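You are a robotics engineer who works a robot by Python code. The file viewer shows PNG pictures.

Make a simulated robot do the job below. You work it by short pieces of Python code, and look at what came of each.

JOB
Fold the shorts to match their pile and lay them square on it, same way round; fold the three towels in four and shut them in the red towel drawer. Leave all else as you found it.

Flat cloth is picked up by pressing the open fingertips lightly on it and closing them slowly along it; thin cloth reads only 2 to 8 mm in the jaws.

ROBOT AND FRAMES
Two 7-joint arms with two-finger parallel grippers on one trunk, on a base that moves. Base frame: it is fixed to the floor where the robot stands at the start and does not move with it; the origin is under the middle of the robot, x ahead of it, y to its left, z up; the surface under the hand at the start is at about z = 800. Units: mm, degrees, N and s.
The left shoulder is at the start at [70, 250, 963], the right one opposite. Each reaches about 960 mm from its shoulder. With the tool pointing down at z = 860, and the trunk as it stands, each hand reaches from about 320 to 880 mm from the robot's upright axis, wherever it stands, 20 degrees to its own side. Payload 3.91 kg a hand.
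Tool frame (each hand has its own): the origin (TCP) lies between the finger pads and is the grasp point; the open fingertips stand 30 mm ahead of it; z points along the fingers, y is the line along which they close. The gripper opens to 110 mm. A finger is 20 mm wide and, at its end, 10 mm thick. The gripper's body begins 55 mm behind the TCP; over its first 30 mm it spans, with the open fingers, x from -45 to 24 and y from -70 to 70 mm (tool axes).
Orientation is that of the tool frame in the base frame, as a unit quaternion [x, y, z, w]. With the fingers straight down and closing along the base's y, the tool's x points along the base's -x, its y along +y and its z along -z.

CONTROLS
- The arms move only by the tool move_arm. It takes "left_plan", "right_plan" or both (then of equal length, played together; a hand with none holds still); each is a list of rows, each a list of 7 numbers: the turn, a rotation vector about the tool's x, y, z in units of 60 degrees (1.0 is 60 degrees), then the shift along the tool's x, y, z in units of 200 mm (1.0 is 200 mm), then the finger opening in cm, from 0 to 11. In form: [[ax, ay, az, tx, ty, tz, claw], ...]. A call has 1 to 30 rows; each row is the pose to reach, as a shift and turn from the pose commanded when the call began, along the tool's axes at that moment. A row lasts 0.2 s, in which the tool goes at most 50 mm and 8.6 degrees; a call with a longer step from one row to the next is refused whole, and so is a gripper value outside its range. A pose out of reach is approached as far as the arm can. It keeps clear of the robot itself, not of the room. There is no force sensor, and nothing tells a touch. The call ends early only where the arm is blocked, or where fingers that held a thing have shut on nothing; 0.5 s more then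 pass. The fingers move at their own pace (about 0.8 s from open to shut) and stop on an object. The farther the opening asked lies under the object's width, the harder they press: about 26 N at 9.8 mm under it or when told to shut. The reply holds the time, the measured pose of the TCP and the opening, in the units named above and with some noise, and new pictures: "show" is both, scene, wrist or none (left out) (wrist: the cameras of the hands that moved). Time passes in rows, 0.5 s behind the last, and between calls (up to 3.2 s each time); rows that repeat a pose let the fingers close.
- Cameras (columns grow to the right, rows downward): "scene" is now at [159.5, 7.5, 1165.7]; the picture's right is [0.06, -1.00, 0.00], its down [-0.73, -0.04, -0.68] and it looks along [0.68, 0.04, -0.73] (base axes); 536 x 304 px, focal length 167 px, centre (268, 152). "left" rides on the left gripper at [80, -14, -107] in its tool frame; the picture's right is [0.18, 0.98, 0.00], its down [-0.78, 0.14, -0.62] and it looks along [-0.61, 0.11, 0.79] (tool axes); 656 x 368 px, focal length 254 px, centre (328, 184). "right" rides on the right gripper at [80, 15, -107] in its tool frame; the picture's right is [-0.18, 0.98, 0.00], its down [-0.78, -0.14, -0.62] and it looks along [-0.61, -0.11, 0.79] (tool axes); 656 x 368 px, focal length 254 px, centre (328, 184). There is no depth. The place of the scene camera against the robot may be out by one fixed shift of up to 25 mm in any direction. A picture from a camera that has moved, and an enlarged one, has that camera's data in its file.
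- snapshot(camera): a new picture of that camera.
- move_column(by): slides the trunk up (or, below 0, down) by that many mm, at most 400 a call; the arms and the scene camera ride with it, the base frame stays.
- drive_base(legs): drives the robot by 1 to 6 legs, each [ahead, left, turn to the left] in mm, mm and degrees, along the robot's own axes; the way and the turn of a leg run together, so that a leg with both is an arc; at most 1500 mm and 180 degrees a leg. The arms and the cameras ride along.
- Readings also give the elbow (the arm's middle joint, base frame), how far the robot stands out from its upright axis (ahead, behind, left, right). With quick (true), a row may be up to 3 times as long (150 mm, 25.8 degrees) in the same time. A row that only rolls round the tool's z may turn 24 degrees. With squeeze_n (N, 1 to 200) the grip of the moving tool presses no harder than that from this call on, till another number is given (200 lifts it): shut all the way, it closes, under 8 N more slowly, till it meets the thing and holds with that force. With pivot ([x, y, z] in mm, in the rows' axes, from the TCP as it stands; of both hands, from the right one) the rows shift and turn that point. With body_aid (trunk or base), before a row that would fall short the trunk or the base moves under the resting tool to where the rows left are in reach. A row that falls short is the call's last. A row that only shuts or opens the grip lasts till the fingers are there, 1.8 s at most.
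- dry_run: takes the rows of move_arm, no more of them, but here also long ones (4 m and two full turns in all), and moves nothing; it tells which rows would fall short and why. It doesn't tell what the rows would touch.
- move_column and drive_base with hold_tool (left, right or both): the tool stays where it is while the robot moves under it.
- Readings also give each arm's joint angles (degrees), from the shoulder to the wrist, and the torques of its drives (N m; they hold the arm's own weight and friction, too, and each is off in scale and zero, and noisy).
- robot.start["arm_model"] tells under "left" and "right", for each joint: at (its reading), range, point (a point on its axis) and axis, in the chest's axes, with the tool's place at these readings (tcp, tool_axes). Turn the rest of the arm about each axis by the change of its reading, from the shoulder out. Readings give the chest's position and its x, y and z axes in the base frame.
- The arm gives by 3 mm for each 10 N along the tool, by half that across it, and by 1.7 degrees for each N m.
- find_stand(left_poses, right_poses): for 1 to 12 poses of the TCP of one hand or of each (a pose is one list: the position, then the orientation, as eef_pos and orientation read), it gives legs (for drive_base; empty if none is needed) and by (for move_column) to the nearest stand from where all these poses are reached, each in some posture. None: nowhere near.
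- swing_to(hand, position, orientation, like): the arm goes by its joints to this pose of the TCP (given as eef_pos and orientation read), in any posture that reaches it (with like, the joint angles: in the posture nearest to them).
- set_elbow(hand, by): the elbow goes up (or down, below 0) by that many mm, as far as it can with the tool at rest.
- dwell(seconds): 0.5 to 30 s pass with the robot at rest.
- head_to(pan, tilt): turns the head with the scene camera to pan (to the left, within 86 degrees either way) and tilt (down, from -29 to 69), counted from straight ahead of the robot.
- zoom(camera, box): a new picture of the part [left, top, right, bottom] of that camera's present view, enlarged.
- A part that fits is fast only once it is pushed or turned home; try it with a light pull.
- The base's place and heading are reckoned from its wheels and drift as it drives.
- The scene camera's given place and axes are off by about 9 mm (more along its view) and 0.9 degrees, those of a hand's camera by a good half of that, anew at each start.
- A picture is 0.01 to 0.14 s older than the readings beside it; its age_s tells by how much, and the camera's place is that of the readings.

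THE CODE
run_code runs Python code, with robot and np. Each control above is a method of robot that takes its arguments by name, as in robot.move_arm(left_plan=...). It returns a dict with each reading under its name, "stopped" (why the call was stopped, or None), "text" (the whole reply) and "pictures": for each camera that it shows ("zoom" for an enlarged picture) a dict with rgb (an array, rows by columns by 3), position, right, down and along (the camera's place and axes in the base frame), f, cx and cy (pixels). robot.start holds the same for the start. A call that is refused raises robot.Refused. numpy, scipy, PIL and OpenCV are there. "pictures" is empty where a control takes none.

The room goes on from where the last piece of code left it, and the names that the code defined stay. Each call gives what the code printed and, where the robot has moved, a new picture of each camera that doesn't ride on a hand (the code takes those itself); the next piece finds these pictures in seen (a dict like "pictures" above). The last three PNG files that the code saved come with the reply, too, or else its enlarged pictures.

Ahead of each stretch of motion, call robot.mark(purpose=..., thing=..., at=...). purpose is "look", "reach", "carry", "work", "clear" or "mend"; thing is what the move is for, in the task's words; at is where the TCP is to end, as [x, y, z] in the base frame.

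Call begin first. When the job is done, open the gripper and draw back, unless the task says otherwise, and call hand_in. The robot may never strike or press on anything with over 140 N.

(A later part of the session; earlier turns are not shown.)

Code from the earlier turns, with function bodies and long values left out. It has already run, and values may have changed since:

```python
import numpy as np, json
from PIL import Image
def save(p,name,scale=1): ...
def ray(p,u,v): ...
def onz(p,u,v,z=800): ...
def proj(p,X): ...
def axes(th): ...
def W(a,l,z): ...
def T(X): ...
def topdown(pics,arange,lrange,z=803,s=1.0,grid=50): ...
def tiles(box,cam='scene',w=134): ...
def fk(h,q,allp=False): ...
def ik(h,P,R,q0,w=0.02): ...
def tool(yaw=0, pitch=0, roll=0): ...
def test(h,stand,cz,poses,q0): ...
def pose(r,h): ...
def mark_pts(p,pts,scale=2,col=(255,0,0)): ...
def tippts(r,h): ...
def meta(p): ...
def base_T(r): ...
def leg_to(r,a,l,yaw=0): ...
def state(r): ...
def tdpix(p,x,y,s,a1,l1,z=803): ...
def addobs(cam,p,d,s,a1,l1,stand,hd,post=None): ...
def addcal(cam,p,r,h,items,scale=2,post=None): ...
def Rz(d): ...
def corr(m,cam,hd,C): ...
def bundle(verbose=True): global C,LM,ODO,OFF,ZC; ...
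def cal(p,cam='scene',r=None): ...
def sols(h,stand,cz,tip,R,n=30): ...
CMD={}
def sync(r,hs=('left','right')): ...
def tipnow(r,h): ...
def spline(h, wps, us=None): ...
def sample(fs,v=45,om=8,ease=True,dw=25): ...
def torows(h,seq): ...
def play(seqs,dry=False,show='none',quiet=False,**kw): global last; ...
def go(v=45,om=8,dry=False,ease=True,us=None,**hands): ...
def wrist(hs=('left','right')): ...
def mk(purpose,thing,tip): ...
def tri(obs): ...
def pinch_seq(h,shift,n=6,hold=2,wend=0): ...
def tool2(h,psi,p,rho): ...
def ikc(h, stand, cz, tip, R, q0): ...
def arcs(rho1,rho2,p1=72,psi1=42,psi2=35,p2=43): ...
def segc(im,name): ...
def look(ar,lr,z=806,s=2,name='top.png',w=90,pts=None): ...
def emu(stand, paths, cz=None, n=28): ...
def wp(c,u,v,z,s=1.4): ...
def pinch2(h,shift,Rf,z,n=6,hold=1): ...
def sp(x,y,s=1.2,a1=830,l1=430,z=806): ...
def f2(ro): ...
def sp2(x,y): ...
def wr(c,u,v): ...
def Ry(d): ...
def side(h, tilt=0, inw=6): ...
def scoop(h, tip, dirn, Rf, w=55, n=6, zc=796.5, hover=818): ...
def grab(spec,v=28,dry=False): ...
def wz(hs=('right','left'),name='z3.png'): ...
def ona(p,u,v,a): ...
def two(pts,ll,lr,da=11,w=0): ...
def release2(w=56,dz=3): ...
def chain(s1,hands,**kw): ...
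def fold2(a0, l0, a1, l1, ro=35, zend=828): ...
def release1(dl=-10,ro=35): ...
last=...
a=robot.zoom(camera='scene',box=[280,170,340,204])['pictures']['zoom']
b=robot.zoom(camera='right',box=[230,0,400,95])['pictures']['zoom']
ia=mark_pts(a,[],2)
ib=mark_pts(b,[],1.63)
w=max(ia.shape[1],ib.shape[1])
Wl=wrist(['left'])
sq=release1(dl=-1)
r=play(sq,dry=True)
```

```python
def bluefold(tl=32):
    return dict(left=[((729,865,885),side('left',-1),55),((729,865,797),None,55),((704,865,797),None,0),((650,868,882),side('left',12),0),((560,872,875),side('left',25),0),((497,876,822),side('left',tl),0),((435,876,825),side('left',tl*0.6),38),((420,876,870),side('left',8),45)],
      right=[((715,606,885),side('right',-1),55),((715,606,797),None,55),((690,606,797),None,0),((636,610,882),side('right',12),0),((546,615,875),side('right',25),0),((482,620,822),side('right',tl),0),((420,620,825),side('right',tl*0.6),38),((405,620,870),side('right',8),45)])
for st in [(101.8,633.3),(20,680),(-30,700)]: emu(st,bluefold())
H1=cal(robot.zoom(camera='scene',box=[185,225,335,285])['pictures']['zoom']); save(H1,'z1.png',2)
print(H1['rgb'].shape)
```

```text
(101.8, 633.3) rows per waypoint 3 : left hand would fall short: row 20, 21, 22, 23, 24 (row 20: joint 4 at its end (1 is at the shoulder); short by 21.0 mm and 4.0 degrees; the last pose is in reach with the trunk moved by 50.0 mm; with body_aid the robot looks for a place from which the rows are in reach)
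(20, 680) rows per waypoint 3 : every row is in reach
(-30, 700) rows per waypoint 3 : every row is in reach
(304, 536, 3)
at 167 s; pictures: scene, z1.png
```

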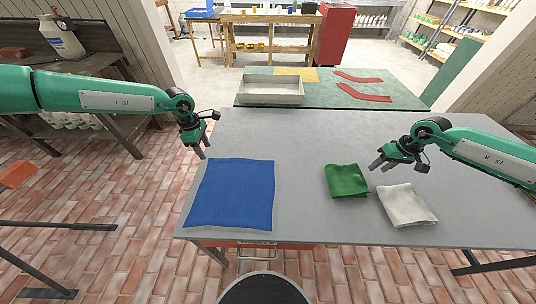

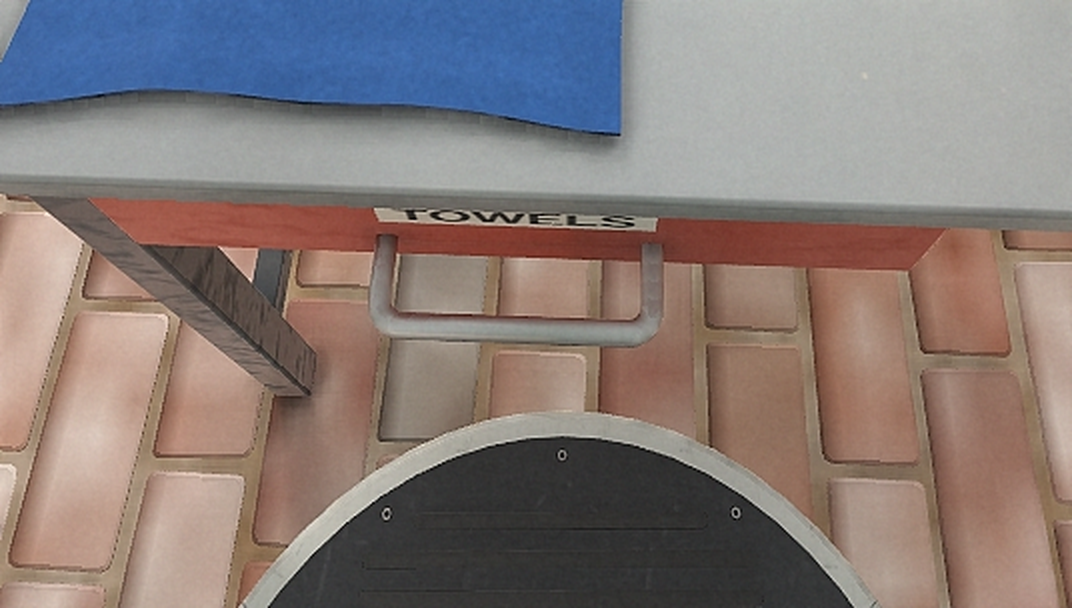

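```python
mk('reach','the blue towel',(715,606,797))
last=r=robot.drive_base(legs=[leg_to(last,-20,690,0)]); state(r); sync(r)
H2=cal(robot.zoom(camera='scene',box=[205,205,355,285])['pictures']['zoom']); save(H2,'z1.png',2)
pl=dict(left=[((660,890,900),side('left',0),55),((729,865,885),side('left',-1),55)],right=[((610,430,915),tool(-45,0,3),50),((715,606,885),side('right',-1),55)])
r=go(dry=True,us=[0,0.5,1],**pl)
if 'every row' in r['text']:
    go(us=[0,0.5,1],**pl)
    Wc=wrist()
    Image.fromarray(np.hstack([topdown(Wc['left'],(620,820),(790,990),z=802,s=3,grid=20),topdown(Wc['right'],(620,820),(510,710),z=802,s=3,grid=20)])).save('top2.png')
    V=look((380,800),(0,950),z=803,s=1.3,w=134)
```

```text
t 169.0 stopped None base [-20.9 689.1  -0.1] chest z 1208.5
left tip [578.6 919.8 904. ] z [ -2. -10. -99.] y [-100.   -0.    2.] w 56.8 q [ 105.   42. -124.   98.  -76.   61.  -41.] tau [22.7 -3.1  8.9 -3.1  0.  -0.1 -0.1]
right tip [511.9 250.6 871.9] z [  7.  19. -98.] y [-1. 98. 19.] w 44.9 q [  67.   75.  -80.  102.  -91.   70. -155.] tau [11.   6.2  6.9  2.   0.3 -0.2  0.1]
13 rows; every row is in reach
t 172.9 stopped None base [-20.8 689.1  -0.1] chest z 1208.6
left tip [728.7 865.7 885.3] z [ -2. -10. -99.] y [-100.   -0.    2.] w 56.8 q [  94.   22. -118.   60.  -67.   67.  -58.] tau [29.6 -0.4  7.4 -4.1 -0.  -0.1  0. ]
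right tip [714.2 605.  885.8] z [ -2.  10. -99.] y [100.  -0.  -2.] w 53.9 q [  76.   16.  -79.   60. -100.   86.  -47.] tau [21.6  0.2  5.9  3.5  0.3 -0.1  0.1]
left off cmd [-0.3  0.7  0.3]
right off cmd [-0.8 -1.   0.8]
at 173 s; pictures: scene, z1.png, top2.png, top.png
```

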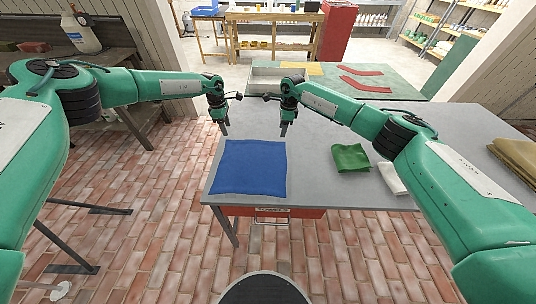

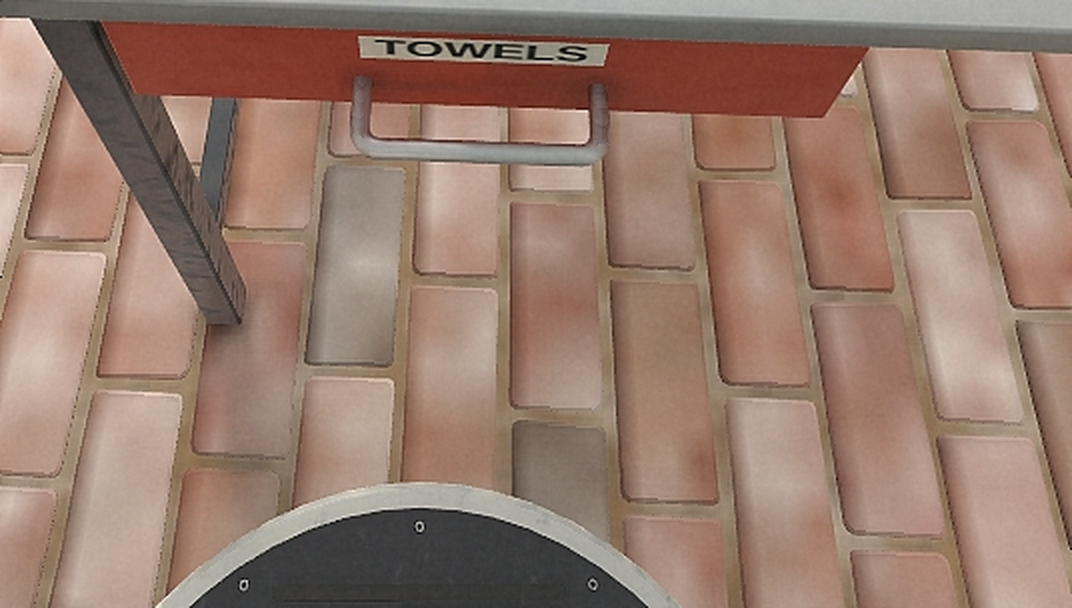

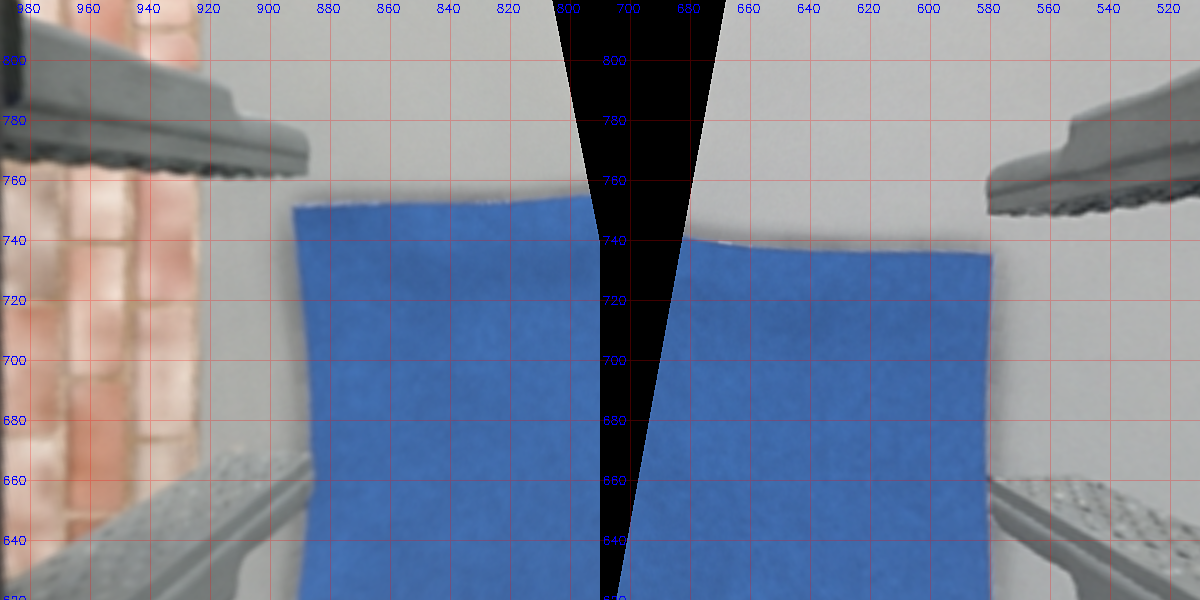

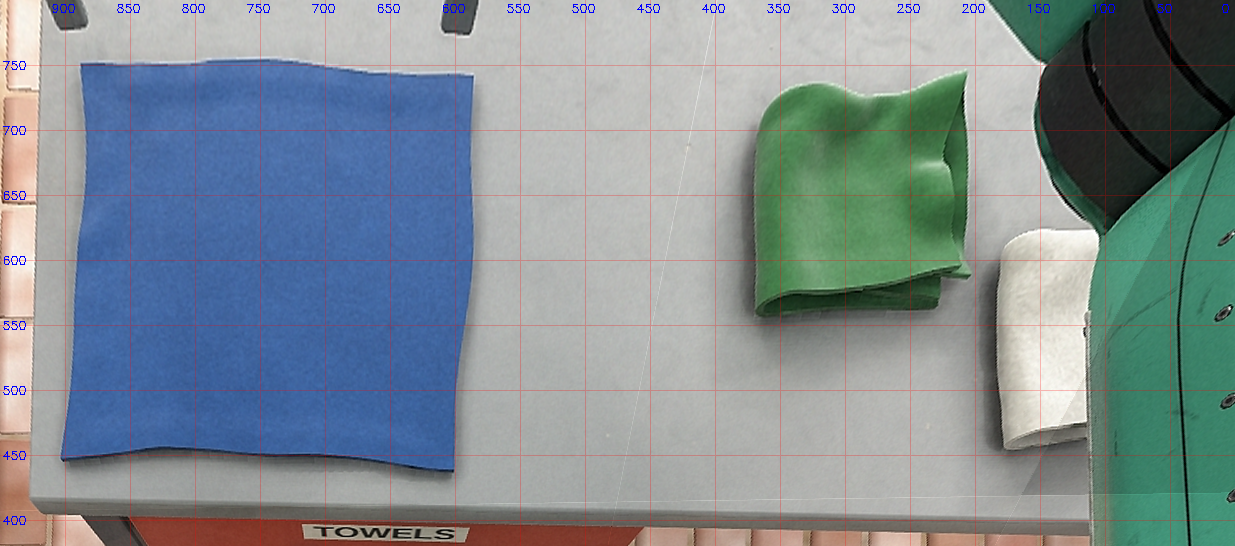

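```python
mk('reach','the blue towel',(714.5,605,797))
r=grab({'left':scoop('left',(729.5,866),(-1,0,0),lambda u:side('left',-1-1.5*u*u),zc=797),'right':scoop('right',(714.5,605),(-1,0,0),lambda u:side('right',-1-1.5*u*u),zc=797)})
wz(name='z1.png')
if all(2<r[h+'_gripper_width']<16 for h in CMD):
    mk('work','the blue towel',(484,619,821))
    def arc(h,a0,l0,a1,l1,tl=34):
        P=lambda u,z:(a0+(a1-a0)*u,l0+(l1-l0)*u,z)
        return [(P(0.10,830),side(h,0),0),(P(0.36,877),side(h,tl*0.3),0),(P(0.58,887),side(h,tl*0.6),0),(P(0.82,860),side(h,tl*0.9),0),(P(1,821),side(h,tl),0)]
    pl=dict(left=arc('left',705,866,499,879),right=arc('right',690,605,484,619))
    r=go(dry=True,v=26,**pl)
    if 'every row' in r['text']:
        go(v=26,**pl)
        V=look((400,700),(520,980),z=805,s=2)
        Wc=wrist()
        Image.fromarray(np.vstack([mark_pts(Wc[c],[],1.4) for c in ['right','left']])).save('z3.png')
```

```text
12 rows; every row is in reach
t 175.5 stopped None base [-20.7 689.1  -0.1] chest z 1208.7
left tip [706.3 865.9 801.5] z [ -4. -10. -99.] y [-100.   -0.    4.] w 10.6 q [  87.   21. -118.   59.  -69.   62.  -57.] tau [22.6 -0.1  4.4 -2.8 -0.1  0.1  0. ]
right tip [689.4 604.3 801. ] z [ -4.  11. -99.] y [100.  -0.  -4.] w 7.7 q [  70.   16.  -81.   60. -103.   80.  -48.] tau [17.1  0.4  3.7  3.4  0.3  0.1  0.1]
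left off cmd [ 1.3 -0.1  4.5]
right off cmd [-0.6 -0.7  4. ]
13 rows; every row is in reach
t 179.3 stopped None base [-20.8 689.1  -0.1] chest z 1209.2
left tip [498.4 880.2 820.7] z [ 56. -11. -82.] y [-83.   0. -56.] w 4.8 q [  85.   49. -122.  126. -155.   60.   12.] tau [18.1  0.2  7.   1.3 -0.6 -0.  -0. ]
right tip [483.6 618.  821.2] z [ 56.  10. -83.] y [83.  0. 56.] w 4.8 q [  60.   35.  -94.  123. -157.   81.    2.] tau [13.1  2.4  5.3  5.5 -0.8 -0.2  0.1]
left off cmd [-0.6  1.2 -0.3]
right off cmd [-0.4 -1.   0.2]
at 180 s; pictures: scene, z1.png, top.png, z3.png
```

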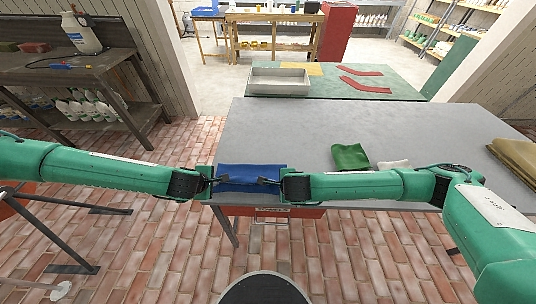

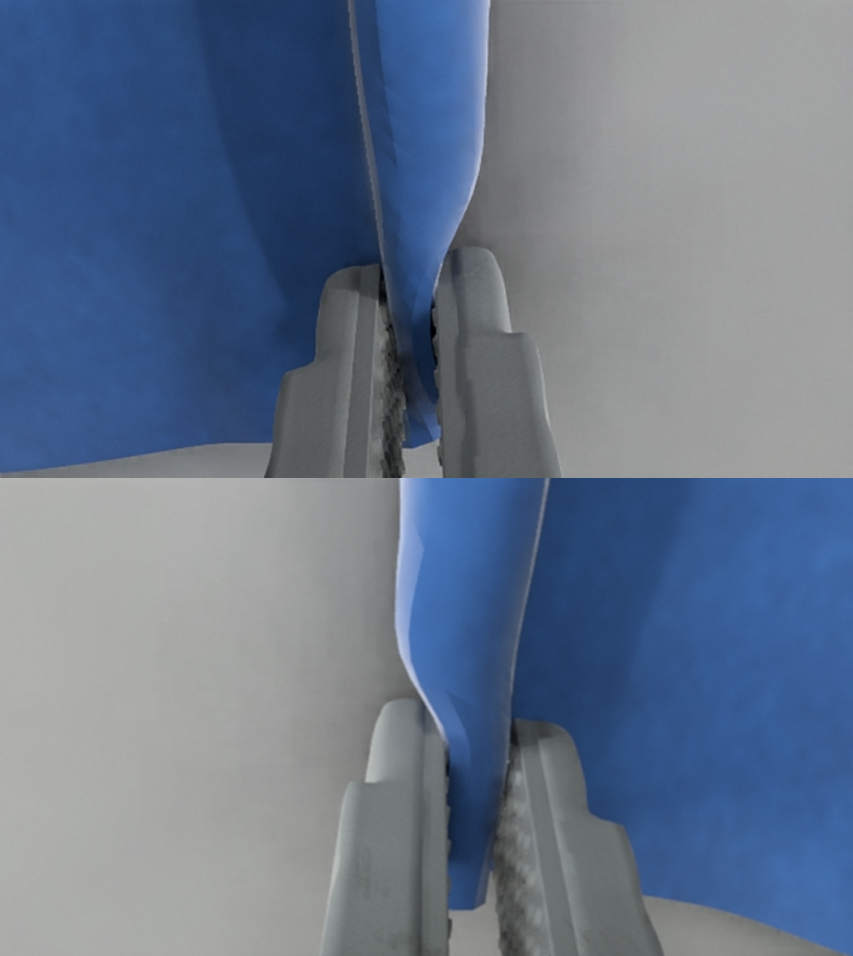

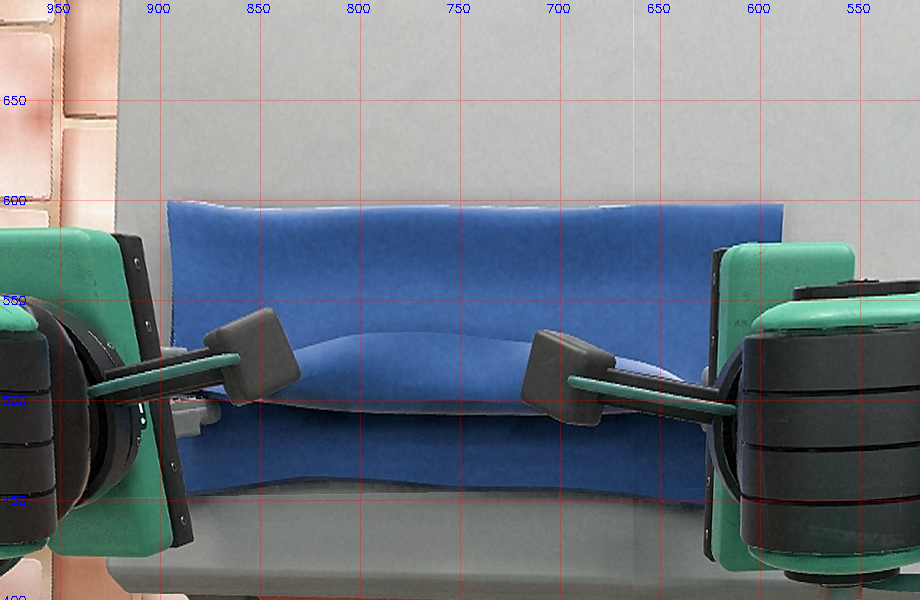

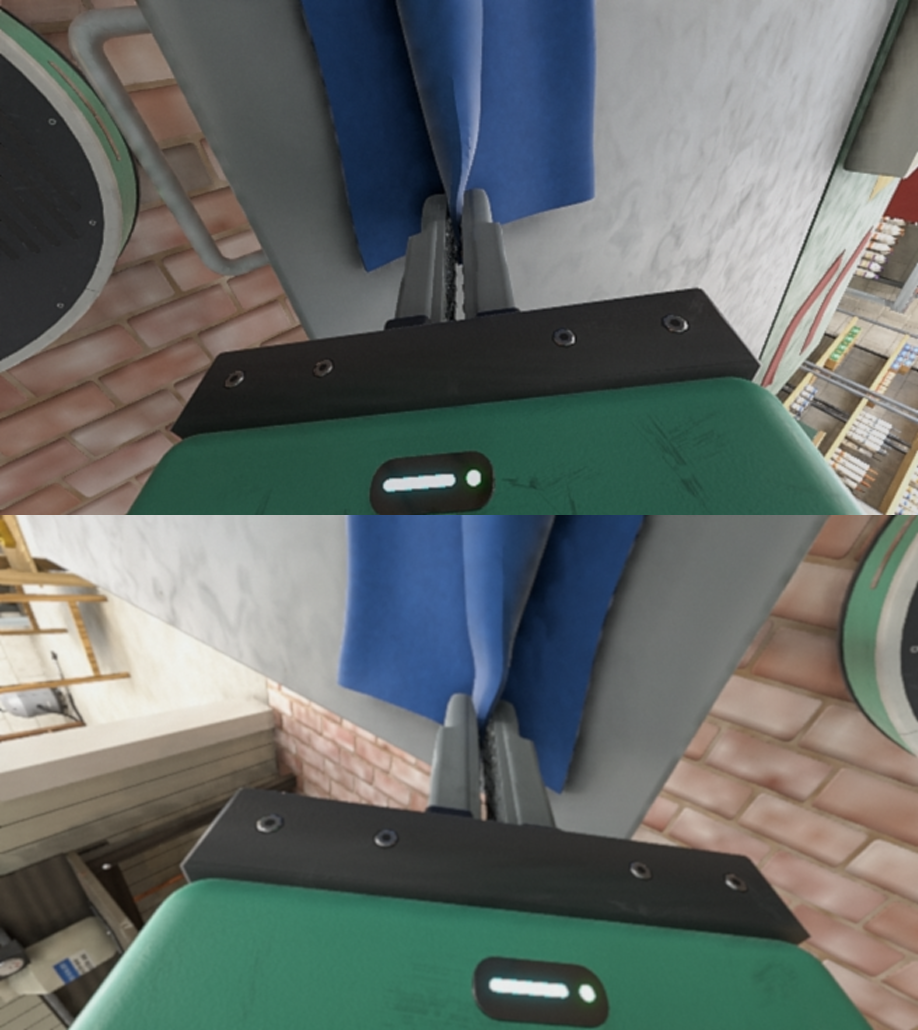

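```python
mk('clear','the blue towel',(412,619,870))
pl={}
for h in ('left','right'):
    t,R=CMD[h]
    pl[h]=[(t+np.array([-8,0,2]),R,36),(t+np.array([-58,0,0]),side(h,20),36),(t+np.array([-72,0,50]),side(h,8),45)]
sq=sample({h:spline(h,p_,[0,0.3,0.7,1]) for h,p_ in pl.items()},v=26,dw=19)
r=play(sq,dry=True)
if 'every row' in r['text']:
    play(sq,quiet=True)
    V=look((400,700),(520,980),z=805,s=2)
    Wc=wrist()
    Image.fromarray(np.vstack([mark_pts(Wc[c],[],1.4) for c in ['right','left']])).save('z3.png')
    H3=dict(Wc); state(last)
```

```text
8 rows; every row is in reach
t 181.8 stopped None base [-20.8 689.1  -0.1] chest z 1209.1
left tip [426.2 879.9 870.9] z [ 14. -11. -98.] y [-99.  -0. -14.] w 44.2 q [  99.   50. -122.  130. -111.   60.   -6.] tau [16.9 -2.4  7.4 -0.2 -0.3 -0.2  0.1]
right tip [411.5 618.3 870.7] z [ 14.  10. -99.] y [99.  0. 14.] w 44.0 q [  65.   35.  -84.  126. -120.   89.   -1.] tau [13.4  0.9  5.5  4.3 -0.2 -0.3  0. ]
at 182 s; pictures: scene, top.png, z3.png
```

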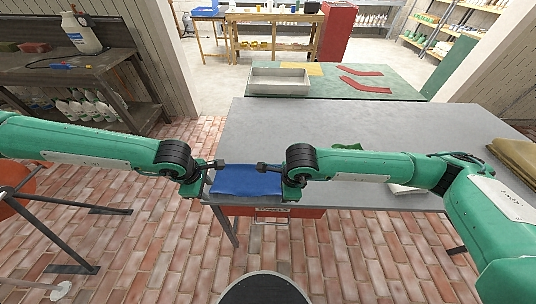

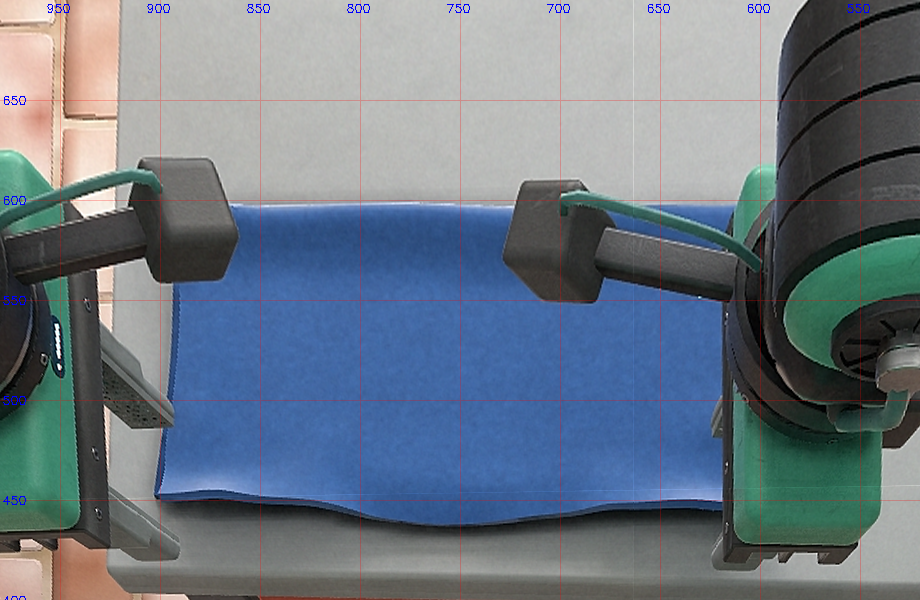

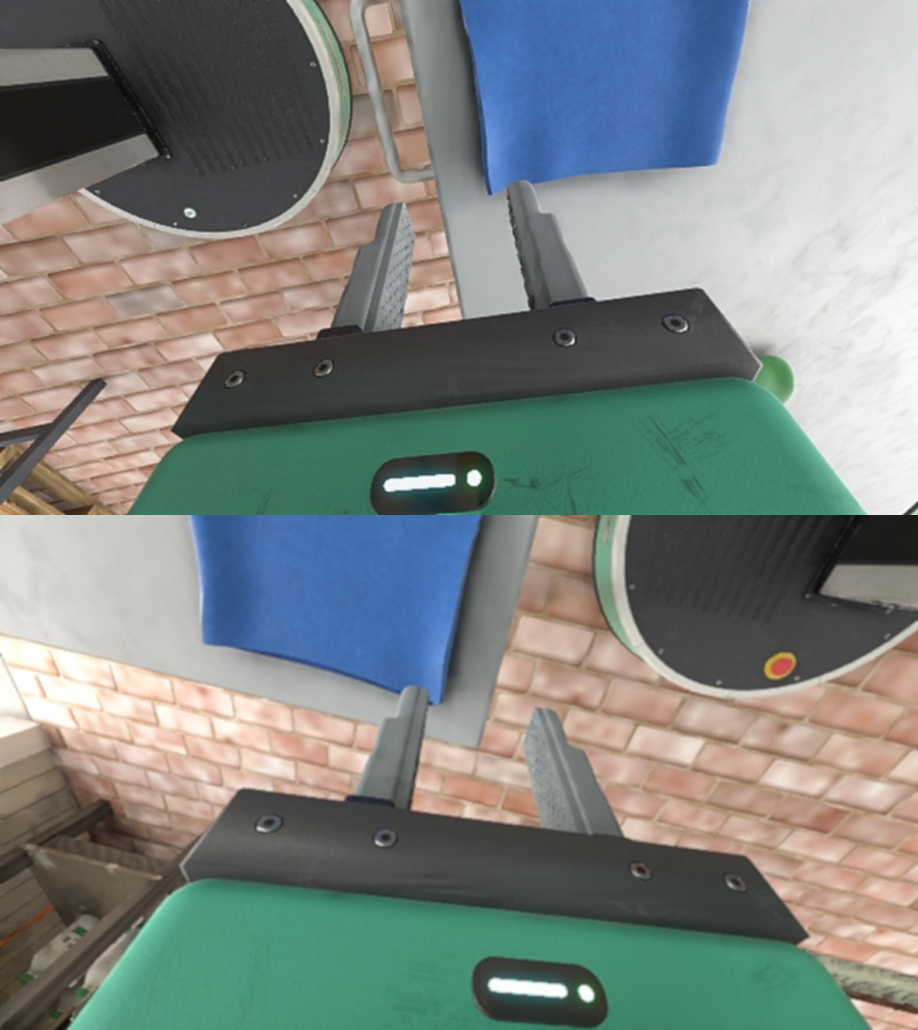

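```python
print('bar L',tri([(H1,384/2,322/2),(H2,364/2,146/2)]))
print('bar R',tri([(H1,650/2,334/2),(H2,598/2,154/2)]))
print('bar R3',tri([(H1,650/2,334/2),(H2,598/2,154/2),(H3['right'],399/1.4,173/1.4)]))
print('root L',tri([(H1,386/2,238/2),(H2,362/2,81/2)]))
print('root R',tri([(H1,652/2,247/2),(H2,599/2,89/2)]))
print('front bottom R',tri([(H1,908/2,271/2),(H2,824/2,117/2)]))
for a in (405,412,420): print(a,'front top R',ona(H2,867/2,47/2,a),'bottom L',ona(H2,136/2,94/2,a+8))
print('table edge',T(onz(H2,500/2,15/2,799)),T(onz(H1,520/2,190/2,799)))
print('column',T(onz(H3['right'],165/1.4,155/1.4,250)),T(onz(H3['right'],100/1.4,45/1.4,250)),T(onz(H3['right'],345/1.4,90/1.4,250)))
```

```text
bar L (array([379.1, 717.7, 692.2]), [array([-0.8, -0.4]), array([0.7, 0.4])])
bar R (array([374.6, 583.7, 697. ]), [array([-1.2, -0.6]), array([1.1, 0.5])])
bar R3 (array([375. , 584.5, 692.9]), [array([-2.1, -0.2]), array([0. , 1.4]), array([1.3, 1.5])])
root L (array([417. , 721.2, 691.2]), [array([-0.6, -0.3]), array([0.5, 0.3])])
root R (array([414. , 580.6, 692.2]), [array([-0.3, -0.1]), array([0.3, 0.1])])
front bottom R (array([410.3, 440. , 661.9]), [array([-0.3, -0.1]), array([0.3, 0.1])])
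405 front top R [405.  447.6 779.5] bottom L [413.  858.  677.6]
412 front top R [412.  441.4 763. ] bottom L [420.  862.7 658.9]
420 front top R [420.  434.4 744.1] bottom L [428.  868.1 637.6]
table edge [411.3 644.6 799. ] [413.7 646.3 799. ]
column [-99.  584.9 250. ] [-94.2 771.4 250. ] [274.9 630.8 250. ]
at 182 s; pictures: none, as the robot has not moved
```

```python
def drawer_paths(inw=10,tl=45):
    R=side('left',tl,inw); z=R[:,2]; g=np.array([377,651,692.])+14*z
    return dict(left=[((330,900,860),side('left',25,inw),34),(g-70*z,R,34),(g,R,34),(g-[130,0,0],R,0),(g-[255,0,0],R,0),(g-[255,0,0]-60*z,R,34)],
                right=[((450,350,900),tool(0,4,0),60)]*6)
def put_paths():
    return dict(left=[((200,1000,900),side('left',20),34)]*7,
                right=[((535,55,798),tool(0,4,1),70),((640,235,798),tool(0,4,1),70),((520,615,798),tool(0,4,1),70),((275,800,900),tool(0,4,0),0),((275,810,780),tool(0,4,0),0),((275,725,682),tool(0,4,5),0),((275,530,682),tool(0,4,5),0)])
for st in [(-80,560),(-80,640),(-130,600)]:
    emu(st,drawer_paths()); emu(st,put_paths())
```

```text
(-80, 560) rows per waypoint 5 : left hand would fall short: row 8, 9, 10, 11, 12, 13, 14, 15, 16, 17, 18, 19, 20, 21, 22, 23, 24, 25, 26, 27, 28, 29, 30 (row 8: joint 5 at its end (1 is at the shoulder); short by 43.0 mm and 2.0 degrees; another posture of the arm reaches the last pose; with body_aid the robot looks for a place from which the rows are in reach)
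(-80, 560) rows per waypoint 4 : left hand would fall short: row 2, 3, 4, 5, 6, 7, 8, 9, 10, 11, 12, 13, 14, 15, 16, 17, 18, 19, 20, 21, 22, 23, 24, 25, 26, 27, 28 (row 2: joint 4 at its end (1 is at the shoulder); short by 33.0 mm and 1.0 degrees; the last pose is in reach with the trunk moved by 50.0 mm; with body_aid the robot looks for a place from which the rows are in reach)
(-80, 640) rows per waypoint 5 : left hand would fall short: row 7, 8, 9, 10, 11, 12, 13, 14, 15, 16, 17, 18, 19, 20, 21, 22, 23, 24, 25, 26, 27, 28, 29, 30 (row 7: joint 5 at its end (1 is at the shoulder); short by 8.0 mm and 1.0 degrees; another posture of the arm reaches the last pose; with body_aid the robot looks for a place from which the rows are in reach)
(-80, 640) rows per waypoint 4 : left hand would fall short: row 2, 3, 4, 5, 6, 7, 8, 9, 10, 11, 12, 13, 14, 15, 16, 17, 18, 19, 20, 21, 22, 23, 24, 25, 26, 27, 28 (row 2: joint 4 at its end (1 is at the shoulder); short by 52.0 mm and 3.0 degrees; the last pose is in reach with the trunk moved by 100.0 mm; with body_aid the robot looks for a place from which the rows are in reach)
right hand would fall short: row 4, 5, 6 (row 4: joint 7 at its end (1 is at the shoulder); short by 5.0 mm and 2.0 degrees; another posture of the arm reaches the last pose; with body_aid the robot looks for a place from which the rows are in reach)
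(-130, 600) rows per waypoint 5 : left hand would fall short: row 8, 9, 10, 11, 12, 13, 14, 15, 16, 17, 18, 19, 20, 21, 22, 23, 24, 25, 26, 27, 28, 29, 30 (row 8: joint 5 at its end (1 is at the shoulder); short by 31.0 mm and 2.0 degrees; another posture of the arm reaches the last pose; with body_aid the robot looks for a place from which the rows are in reach)
(-130, 600) rows per waypoint 4 : left hand would fall short: row 4, 5, 6, 7, 8, 9, 10, 11, 12, 13, 14, 15, 16, 17, 18, 19, 20, 21, 22, 23, 24, 25, 26, 27, 28 (row 4: joint 4 at its end (1 is at the shoulder); short by 22.0 mm and 3.0 degrees; the last pose is in reach with the trunk moved by 50.0 mm; with body_aid the robot looks for a place from which the rows are in reach)
right hand would fall short: row 5, 6 (row 5: joint 7 at its end (1 is at the shoulder); short by 36.0 mm and 1.0 degrees; another posture of the arm reaches the last pose; with body_aid the robot looks for a place from which the rows are in reach)
at 182 s; pictures: scene
```

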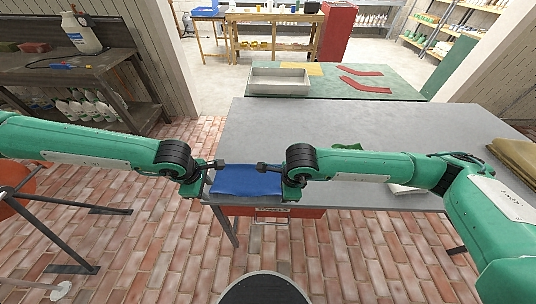

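```python
q0=np.array(last['left_joint angles'])
for cz in (1209,1110):
  for st in [(-80,560),(-80,500)]:
    for tl,inw in [(35,0),(35,25),(45,25),(45,40),(30,40)]:
        R=side('left',tl,inw); z=R[:,2]; g=np.array([377,651,692.])+14*z
        q=q0.copy(); out=[]
        for t in [g-70*z,g,g-[130,0,0],g-[255,0,0],g-[255,0,0]-50*z]:
            q,e=ikc('left',(*st,0),cz,t,R,q); out.append((round(e),q.round(0).astype(int).tolist()))
        print(cz,st,tl,inw,[o[0] for o in out],out[1][1],out[3][1])
R=side('left',45,0); z=R[:,2]; g=np.array([377,651,692.])+14*z
for t in (g,g-[255,0,0]):
    print(t)
    for q in sols('left',(-80,560,0),1209,t,R,20): print(q.round(0),fk('left',q,True)[2][3].round(0))
```

```text
1209 (-80, 560) 35 0 [0, 0, 14, 31, 24] [77, 16, -139, 112, -162, 71, 44] [58, 0, -145, 127, -162, 107, 62]
1209 (-80, 560) 35 25 [0, 0, 0, 0, 0] [-11, 13, -22, 113, -161, 56, -75] [-58, -8, -8, 129, -155, 43, -117]
1209 (-80, 560) 45 25 [0, 0, 0, 0, 0] [-20, -5, -7, 112, -158, 50, -106] [-59, -2, -11, 125, -146, 27, -126]
1209 (-80, 560) 45 40 [0, 0, 0, 0, 0] [-1, 36, -42, 108, -144, 25, -70] [-47, 29, -26, 123, -145, 16, -99]
1209 (-80, 560) 30 40 [0, 0, 0, 0, 0] [24, 46, -71, 108, -144, 26, -38] [-45, 27, -23, 127, -145, 35, -88]
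1209 (-80, 500) 35 0 [11, 16, 41, 62, 55] [82, 19, -145, 115, -162, 67, 46] [59, 7, -145, 130, -162, 107, 60]
1209 (-80, 500) 35 25 [0, 0, 0, 0, 0] [-12, 23, -20, 114, -153, 53, -75] [-57, -1, -2, 130, -145, 44, -118]
1209 (-80, 500) 45 25 [0, 0, 0, 0, 5] [-20, 2, -4, 113, -150, 51, -106] [-59, 12, -9, 127, -145, 23, -113]
1209 (-80, 500) 45 40 [0, 0, 0, 0, 0] [5, 49, -52, 108, -144, 15, -59] [-47, 42, -26, 123, -144, 7, -89]
1209 (-80, 500) 30 40 [0, 0, 0, 0, 0] [35, 55, -85, 108, -144, 15, -31] [-43, 45, -27, 127, -145, 23, -74]
1110 (-80, 560) 35 0 [0, 0, 0, 8, 29] [84, 23, -130, 124, -155, 77, 35] [67, -4, -145, 141, -156, 113, 71]
1110 (-80, 560) 35 25 [0, 0, 12, 16, 56] [7, 35, -43, 126, -160, 63, -43] [-63, -10, -12, 142, -161, 50, -114]
1110 (-80, 560) 45 25 [0, 5, 0, 4, 42] [-18, -9, -6, 126, -162, 66, -103] [-64, 1, -16, 141, -162, 35, -109]
1110 (-80, 560) 45 40 [0, 0, 0, 0, 11] [-3, 36, -34, 122, -145, 40, -66] [-56, 24, -18, 139, -147, 30, -100]
1110 (-80, 560) 30 40 [0, 0, 0, 5, 38] [36, 53, -77, 121, -145, 33, -25] [-50, 24, -18, 142, -149, 48, -84]
1110 (-80, 500) 35 0 [0, 0, 15, 39, 73] [82, 35, -129, 128, -161, 75, 28] [64, 6, -145, 142, -162, 113, 64]
1110 (-80, 500) 35 25 [0, 0, 0, 24, 59] [0, 40, -33, 127, -153, 58, -50] [-61, 2, -3, 142, -148, 48, -110]
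1110 (-80, 500) 45 25 [0, 0, 0, 5, 49] [-17, 8, -7, 127, -155, 62, -91] [-64, 18, -11, 142, -162, 28, -93]
1110 (-80, 500) 45 40 [0, 0, 0, 0, 18] [5, 54, -45, 122, -144, 26, -53] [-58, 41, -15, 139, -146, 18, -88]
1110 (-80, 500) 30 40 [0, 0, 0, 4, 29] [50, 62, -94, 121, -145, 21, -20] [-51, 47, -17, 142, -147, 32, -69]
[386.9 651.  682.1]
[  2.  23. -52. 112. -23. -69. 152.] [  90.  393. -372.]
[ 17.  31. -71. 112. 162.  75. -12.] [ 176.  437. -336.]
[ -4.  18. -45. 112. 155.  66. -36.] [  54.  363. -383.]
[ 17.  31. -71. 112. 162.  75. -12.] [ 176.  437. -336.]
[ 17.  31. -71. 112. 162.  75. -12.] [ 176.  437. -336.]
[-21. -10. -18. 112. 154.  50. -73.] [ -55.  177. -374.]
[ 17.  31. -71. 112. 162.  75. -12.] [ 176.  437. -336.]
[ 19.  31. -74. 112. -17. -76. 170.] [ 188.  440. -329.]
[131.9 651.  682.1]
[-32.  27. -58. 123. 123.  67. -16.] [-114.  419. -314.]
[-22.  32. -69. 123. -54. -76. 170.] [ -55.  444. -327.]
[  37.   19. -134.  123.  -21. -113. -144.] [ 288.  369. -310.]
[-64. -15. -18. 123. 139.  20. -70.] [-270.  140. -188.]
[-64. -16. -18. 123. -39. -19. 107.] [-269.  135. -186.]
[  37.   19. -134.  123.  159.  113.   36.] [ 288.  369. -310.]
[-54.   5. -32. 123. 121.  38. -38.] [-247.  276. -247.]
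[-55.   4. -31. 123. -58. -37. 140.] [-251.  267. -243.]
[  27.   27. -123.  123.  149.  107.   23.] [ 224.  416. -328.]
[-48.  14. -40. 123. 120.  49. -29.] [-211.  336. -274.]
[-29.  29. -62. 123. 124.  70. -14.] [ -97.  428. -318.]
[-15.  34. -77. 123. 128.  81.  -6.] [ -14.  454. -333.]
[-46.  16. -42. 123. 121.  51. -28.] [-202.  348. -280.]
[-64. -16. -18. 123. -39. -19. 107.] [-269.  135. -186.]
at 182 s; pictures: none, as the robot has not moved
```

```python
mk('reach','the blue towel',(510,866,797))
pl=dict(left=[((390,1010,880),side('left',8),34),((370,1090,875),side('left',10,10),34)],right=[((470,720,900),tool(-55,4,0),55),((510,866,880),tool(0,4,-1.5),60)])
r=go(dry=True,us=[0,0.5,1],**pl)
if 'every row' in r['text']:
    go(us=[0,0.5,1],**pl)
    V=look((400,700),(520,980),z=805,s=2)
    Wc=wrist(['right'])
    Image.fromarray(topdown(Wc['right'],(400,640),(730,970),z=805,s=3,grid=20)).save('top2.png')
```

```text
13 rows; every row is in reach
t 185.4 stopped None base [-20.8 689.1  -0.1] chest z 1209.3
left tip [ 369.6 1090.9  874.7] z [ 17. -17. -97.] y [-99.  -0. -17.] w 33.4 q [  99.   93. -121.  131. -104.   60.  -51.] tau [ 5.9 -3.6  7.2  0.8 -0.1 -0.4  0.1]
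right tip [509.7 865.7 879.4] z [   7.   -3. -100.] y [  0. 100.  -3.] w 59.0 q [  78.   -7.  -93.   77. -105.   87.  -95.] tau [17.7 -1.2  6.4  2.5  0.  -0.1  0.1]
left off cmd [-0.4  0.9 -0.3]
right off cmd [-0.3 -0.3 -0.6]
at 185 s; pictures: scene, top.png, top2.png
```

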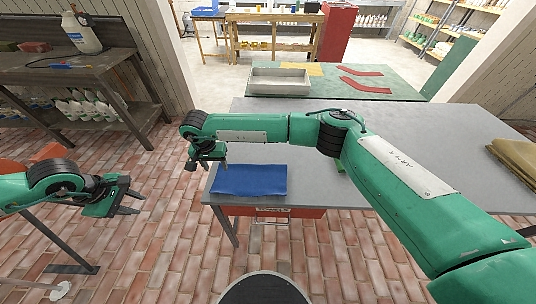

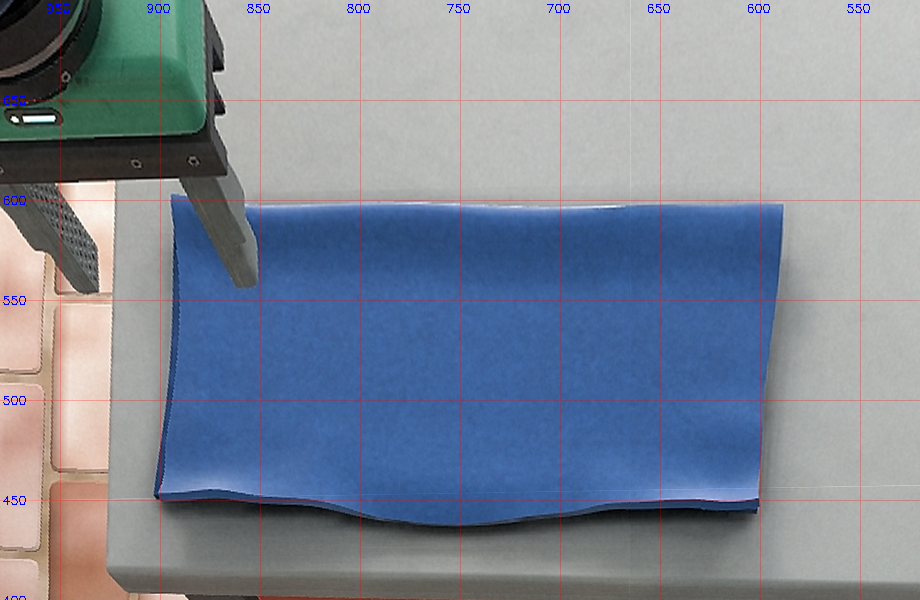

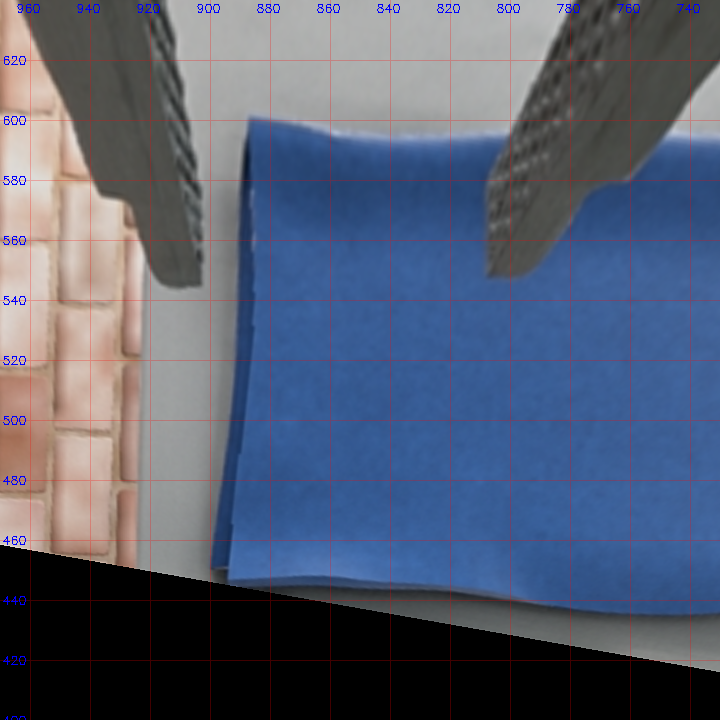

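```python
mk('reach','the blue towel',(512,868,797))
r=grab({'right':scoop('right',(512,868),(0,-1,0),lambda u:tool(0,4,-1.2-2.5*u*u),w=60,hover=828,zc=797.5)})
wz(['right'],'z1.png')
if 6<r['right_gripper_width']<16:
    mk('work','the blue towel',(509,651,828))
    pl=dict(right=fold2(512,842,509,651))
    r=go(dry=True,v=26,**pl)
    if 'every row' in r['text']:
        go(v=26,**pl)
        V=look((400,700),(500,860),z=808,s=2.5)
```

```text
12 rows; every row is in reach
t 188.3 stopped None base [-20.8 689.1  -0.1] chest z 1208.8
left tip [ 369.  1090.9  874.9] z [ 17. -17. -97.] y [-99.  -0. -17.] w 33.4 q [  99.   93. -121.  131. -104.   60.  -51.] tau [ 5.9 -3.1  7.3  0.6 -0.1 -0.4  0. ]
right tip [511.4 843.1 802.8] z [   7.   -6. -100.] y [  1. 100.  -6.] w 9.2 q [  73.   -6.  -97.   75. -110.   83.  -97.] tau [12.9  0.1  2.3  1.4  0.3  0.3  0.1]
right off cmd [-0.6  2.1  5.3]
12 rows; every row is in reach
t 191.1 stopped None base [-20.8 689.1  -0.1] chest z 1209.0
left tip [ 369.3 1090.8  874.8] z [ 17. -17. -97.] y [-99.  -0. -17.] w 33.4 q [  99.   93. -121.  131. -104.   60.  -52.] tau [ 6.3 -3.8  7.4  0.6 -0.1 -0.3  0.1]
right tip [508.4 650.5 827.9] z [  6.  57. -82.] y [-4. 82. 57.] w 7.9 q [  61.   40.  -84.  106. -102.   51. -121.] tau [15.2  2.5  6.2  4.4  0.3 -0.5  0.1]
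right off cmd [-0.6 -0.5 -0.1]
at 191 s; pictures: scene, z1.png, top.png
```

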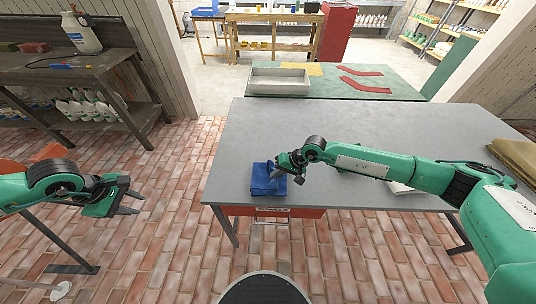

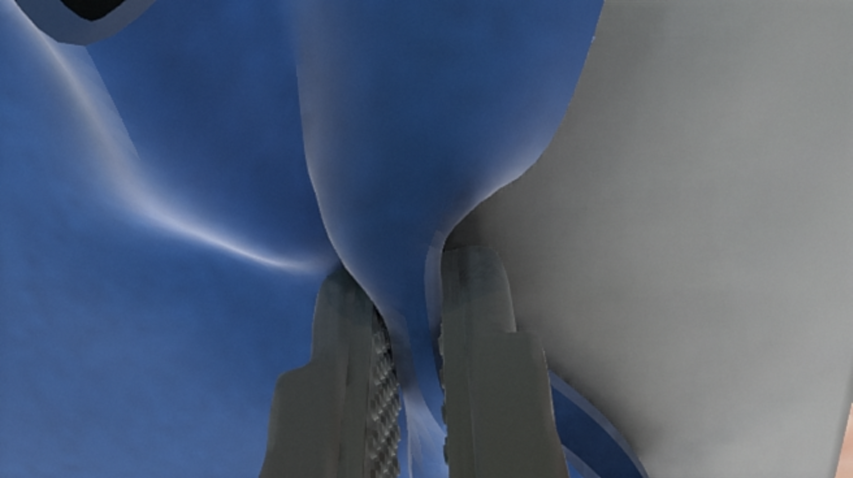

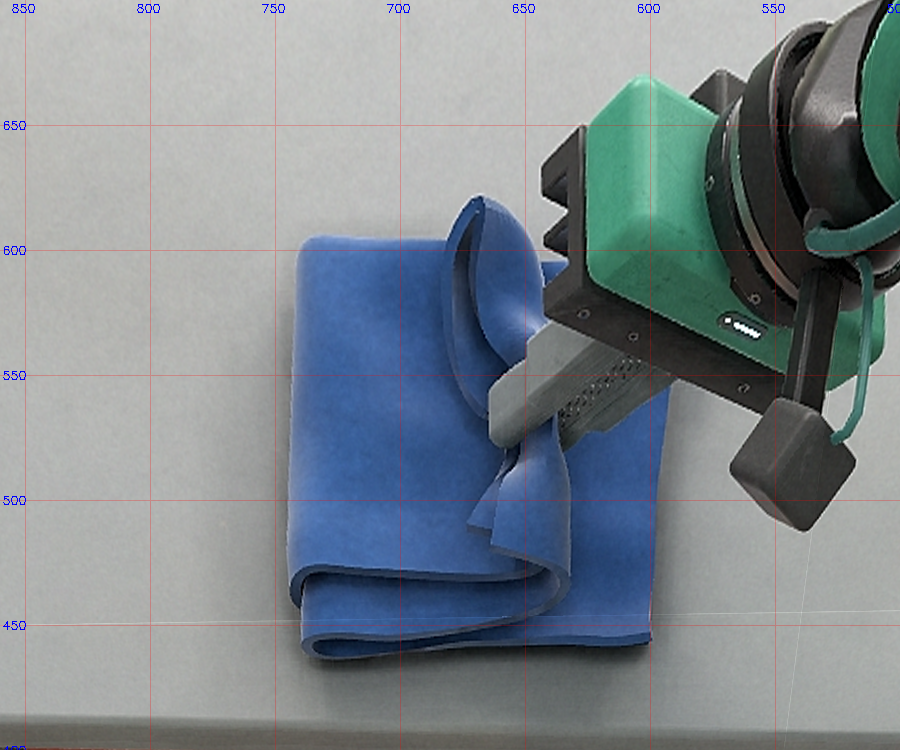

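```python
mk('clear','the blue towel',(509,571,873))
sq=release1(dl=0)
r=play(sq,dry=True)
if 'every row' in r['text']:
    play(sq,quiet=True)
    V=look((400,700),(500,860),z=808,s=2.5,name='top2.png')
    mk('reach','the red towel drawer',(387,651,682))
    last=r=robot.drive_base(legs=[leg_to(last,-80,560,0)]); state(r); sync(r)
    H4=cal(robot.zoom(camera='scene',box=[180,185,330,265])['pictures']['zoom']); save(H4,'z1.png',2)
    V=look((380,800),(0,950),z=805,s=1.3,w=134)
```

```text
7 rows; every row is in reach
t 194.8 stopped None base [-76.4 562.9  -0.2] chest z 1209.0
left tip [311.1 961.9 874.6] z [ 17. -17. -97.] y [-99.  -0. -17.] w 33.4 q [  99.   93. -121.  131. -104.   60.  -52.] tau [ 6.  -3.7  7.3  0.7  0.  -0.4 -0.1]
right tip [449.6 441.9 873.3] z [  7.  18. -98.] y [-1. 98. 18.] w 44.2 q [  73.   41.  -87.  112. -106.   76. -110.] tau [15.3  1.5  6.3  3.3  0.2 -0.2  0.1]
at 195 s; pictures: scene, top2.png, z1.png, top.png
```

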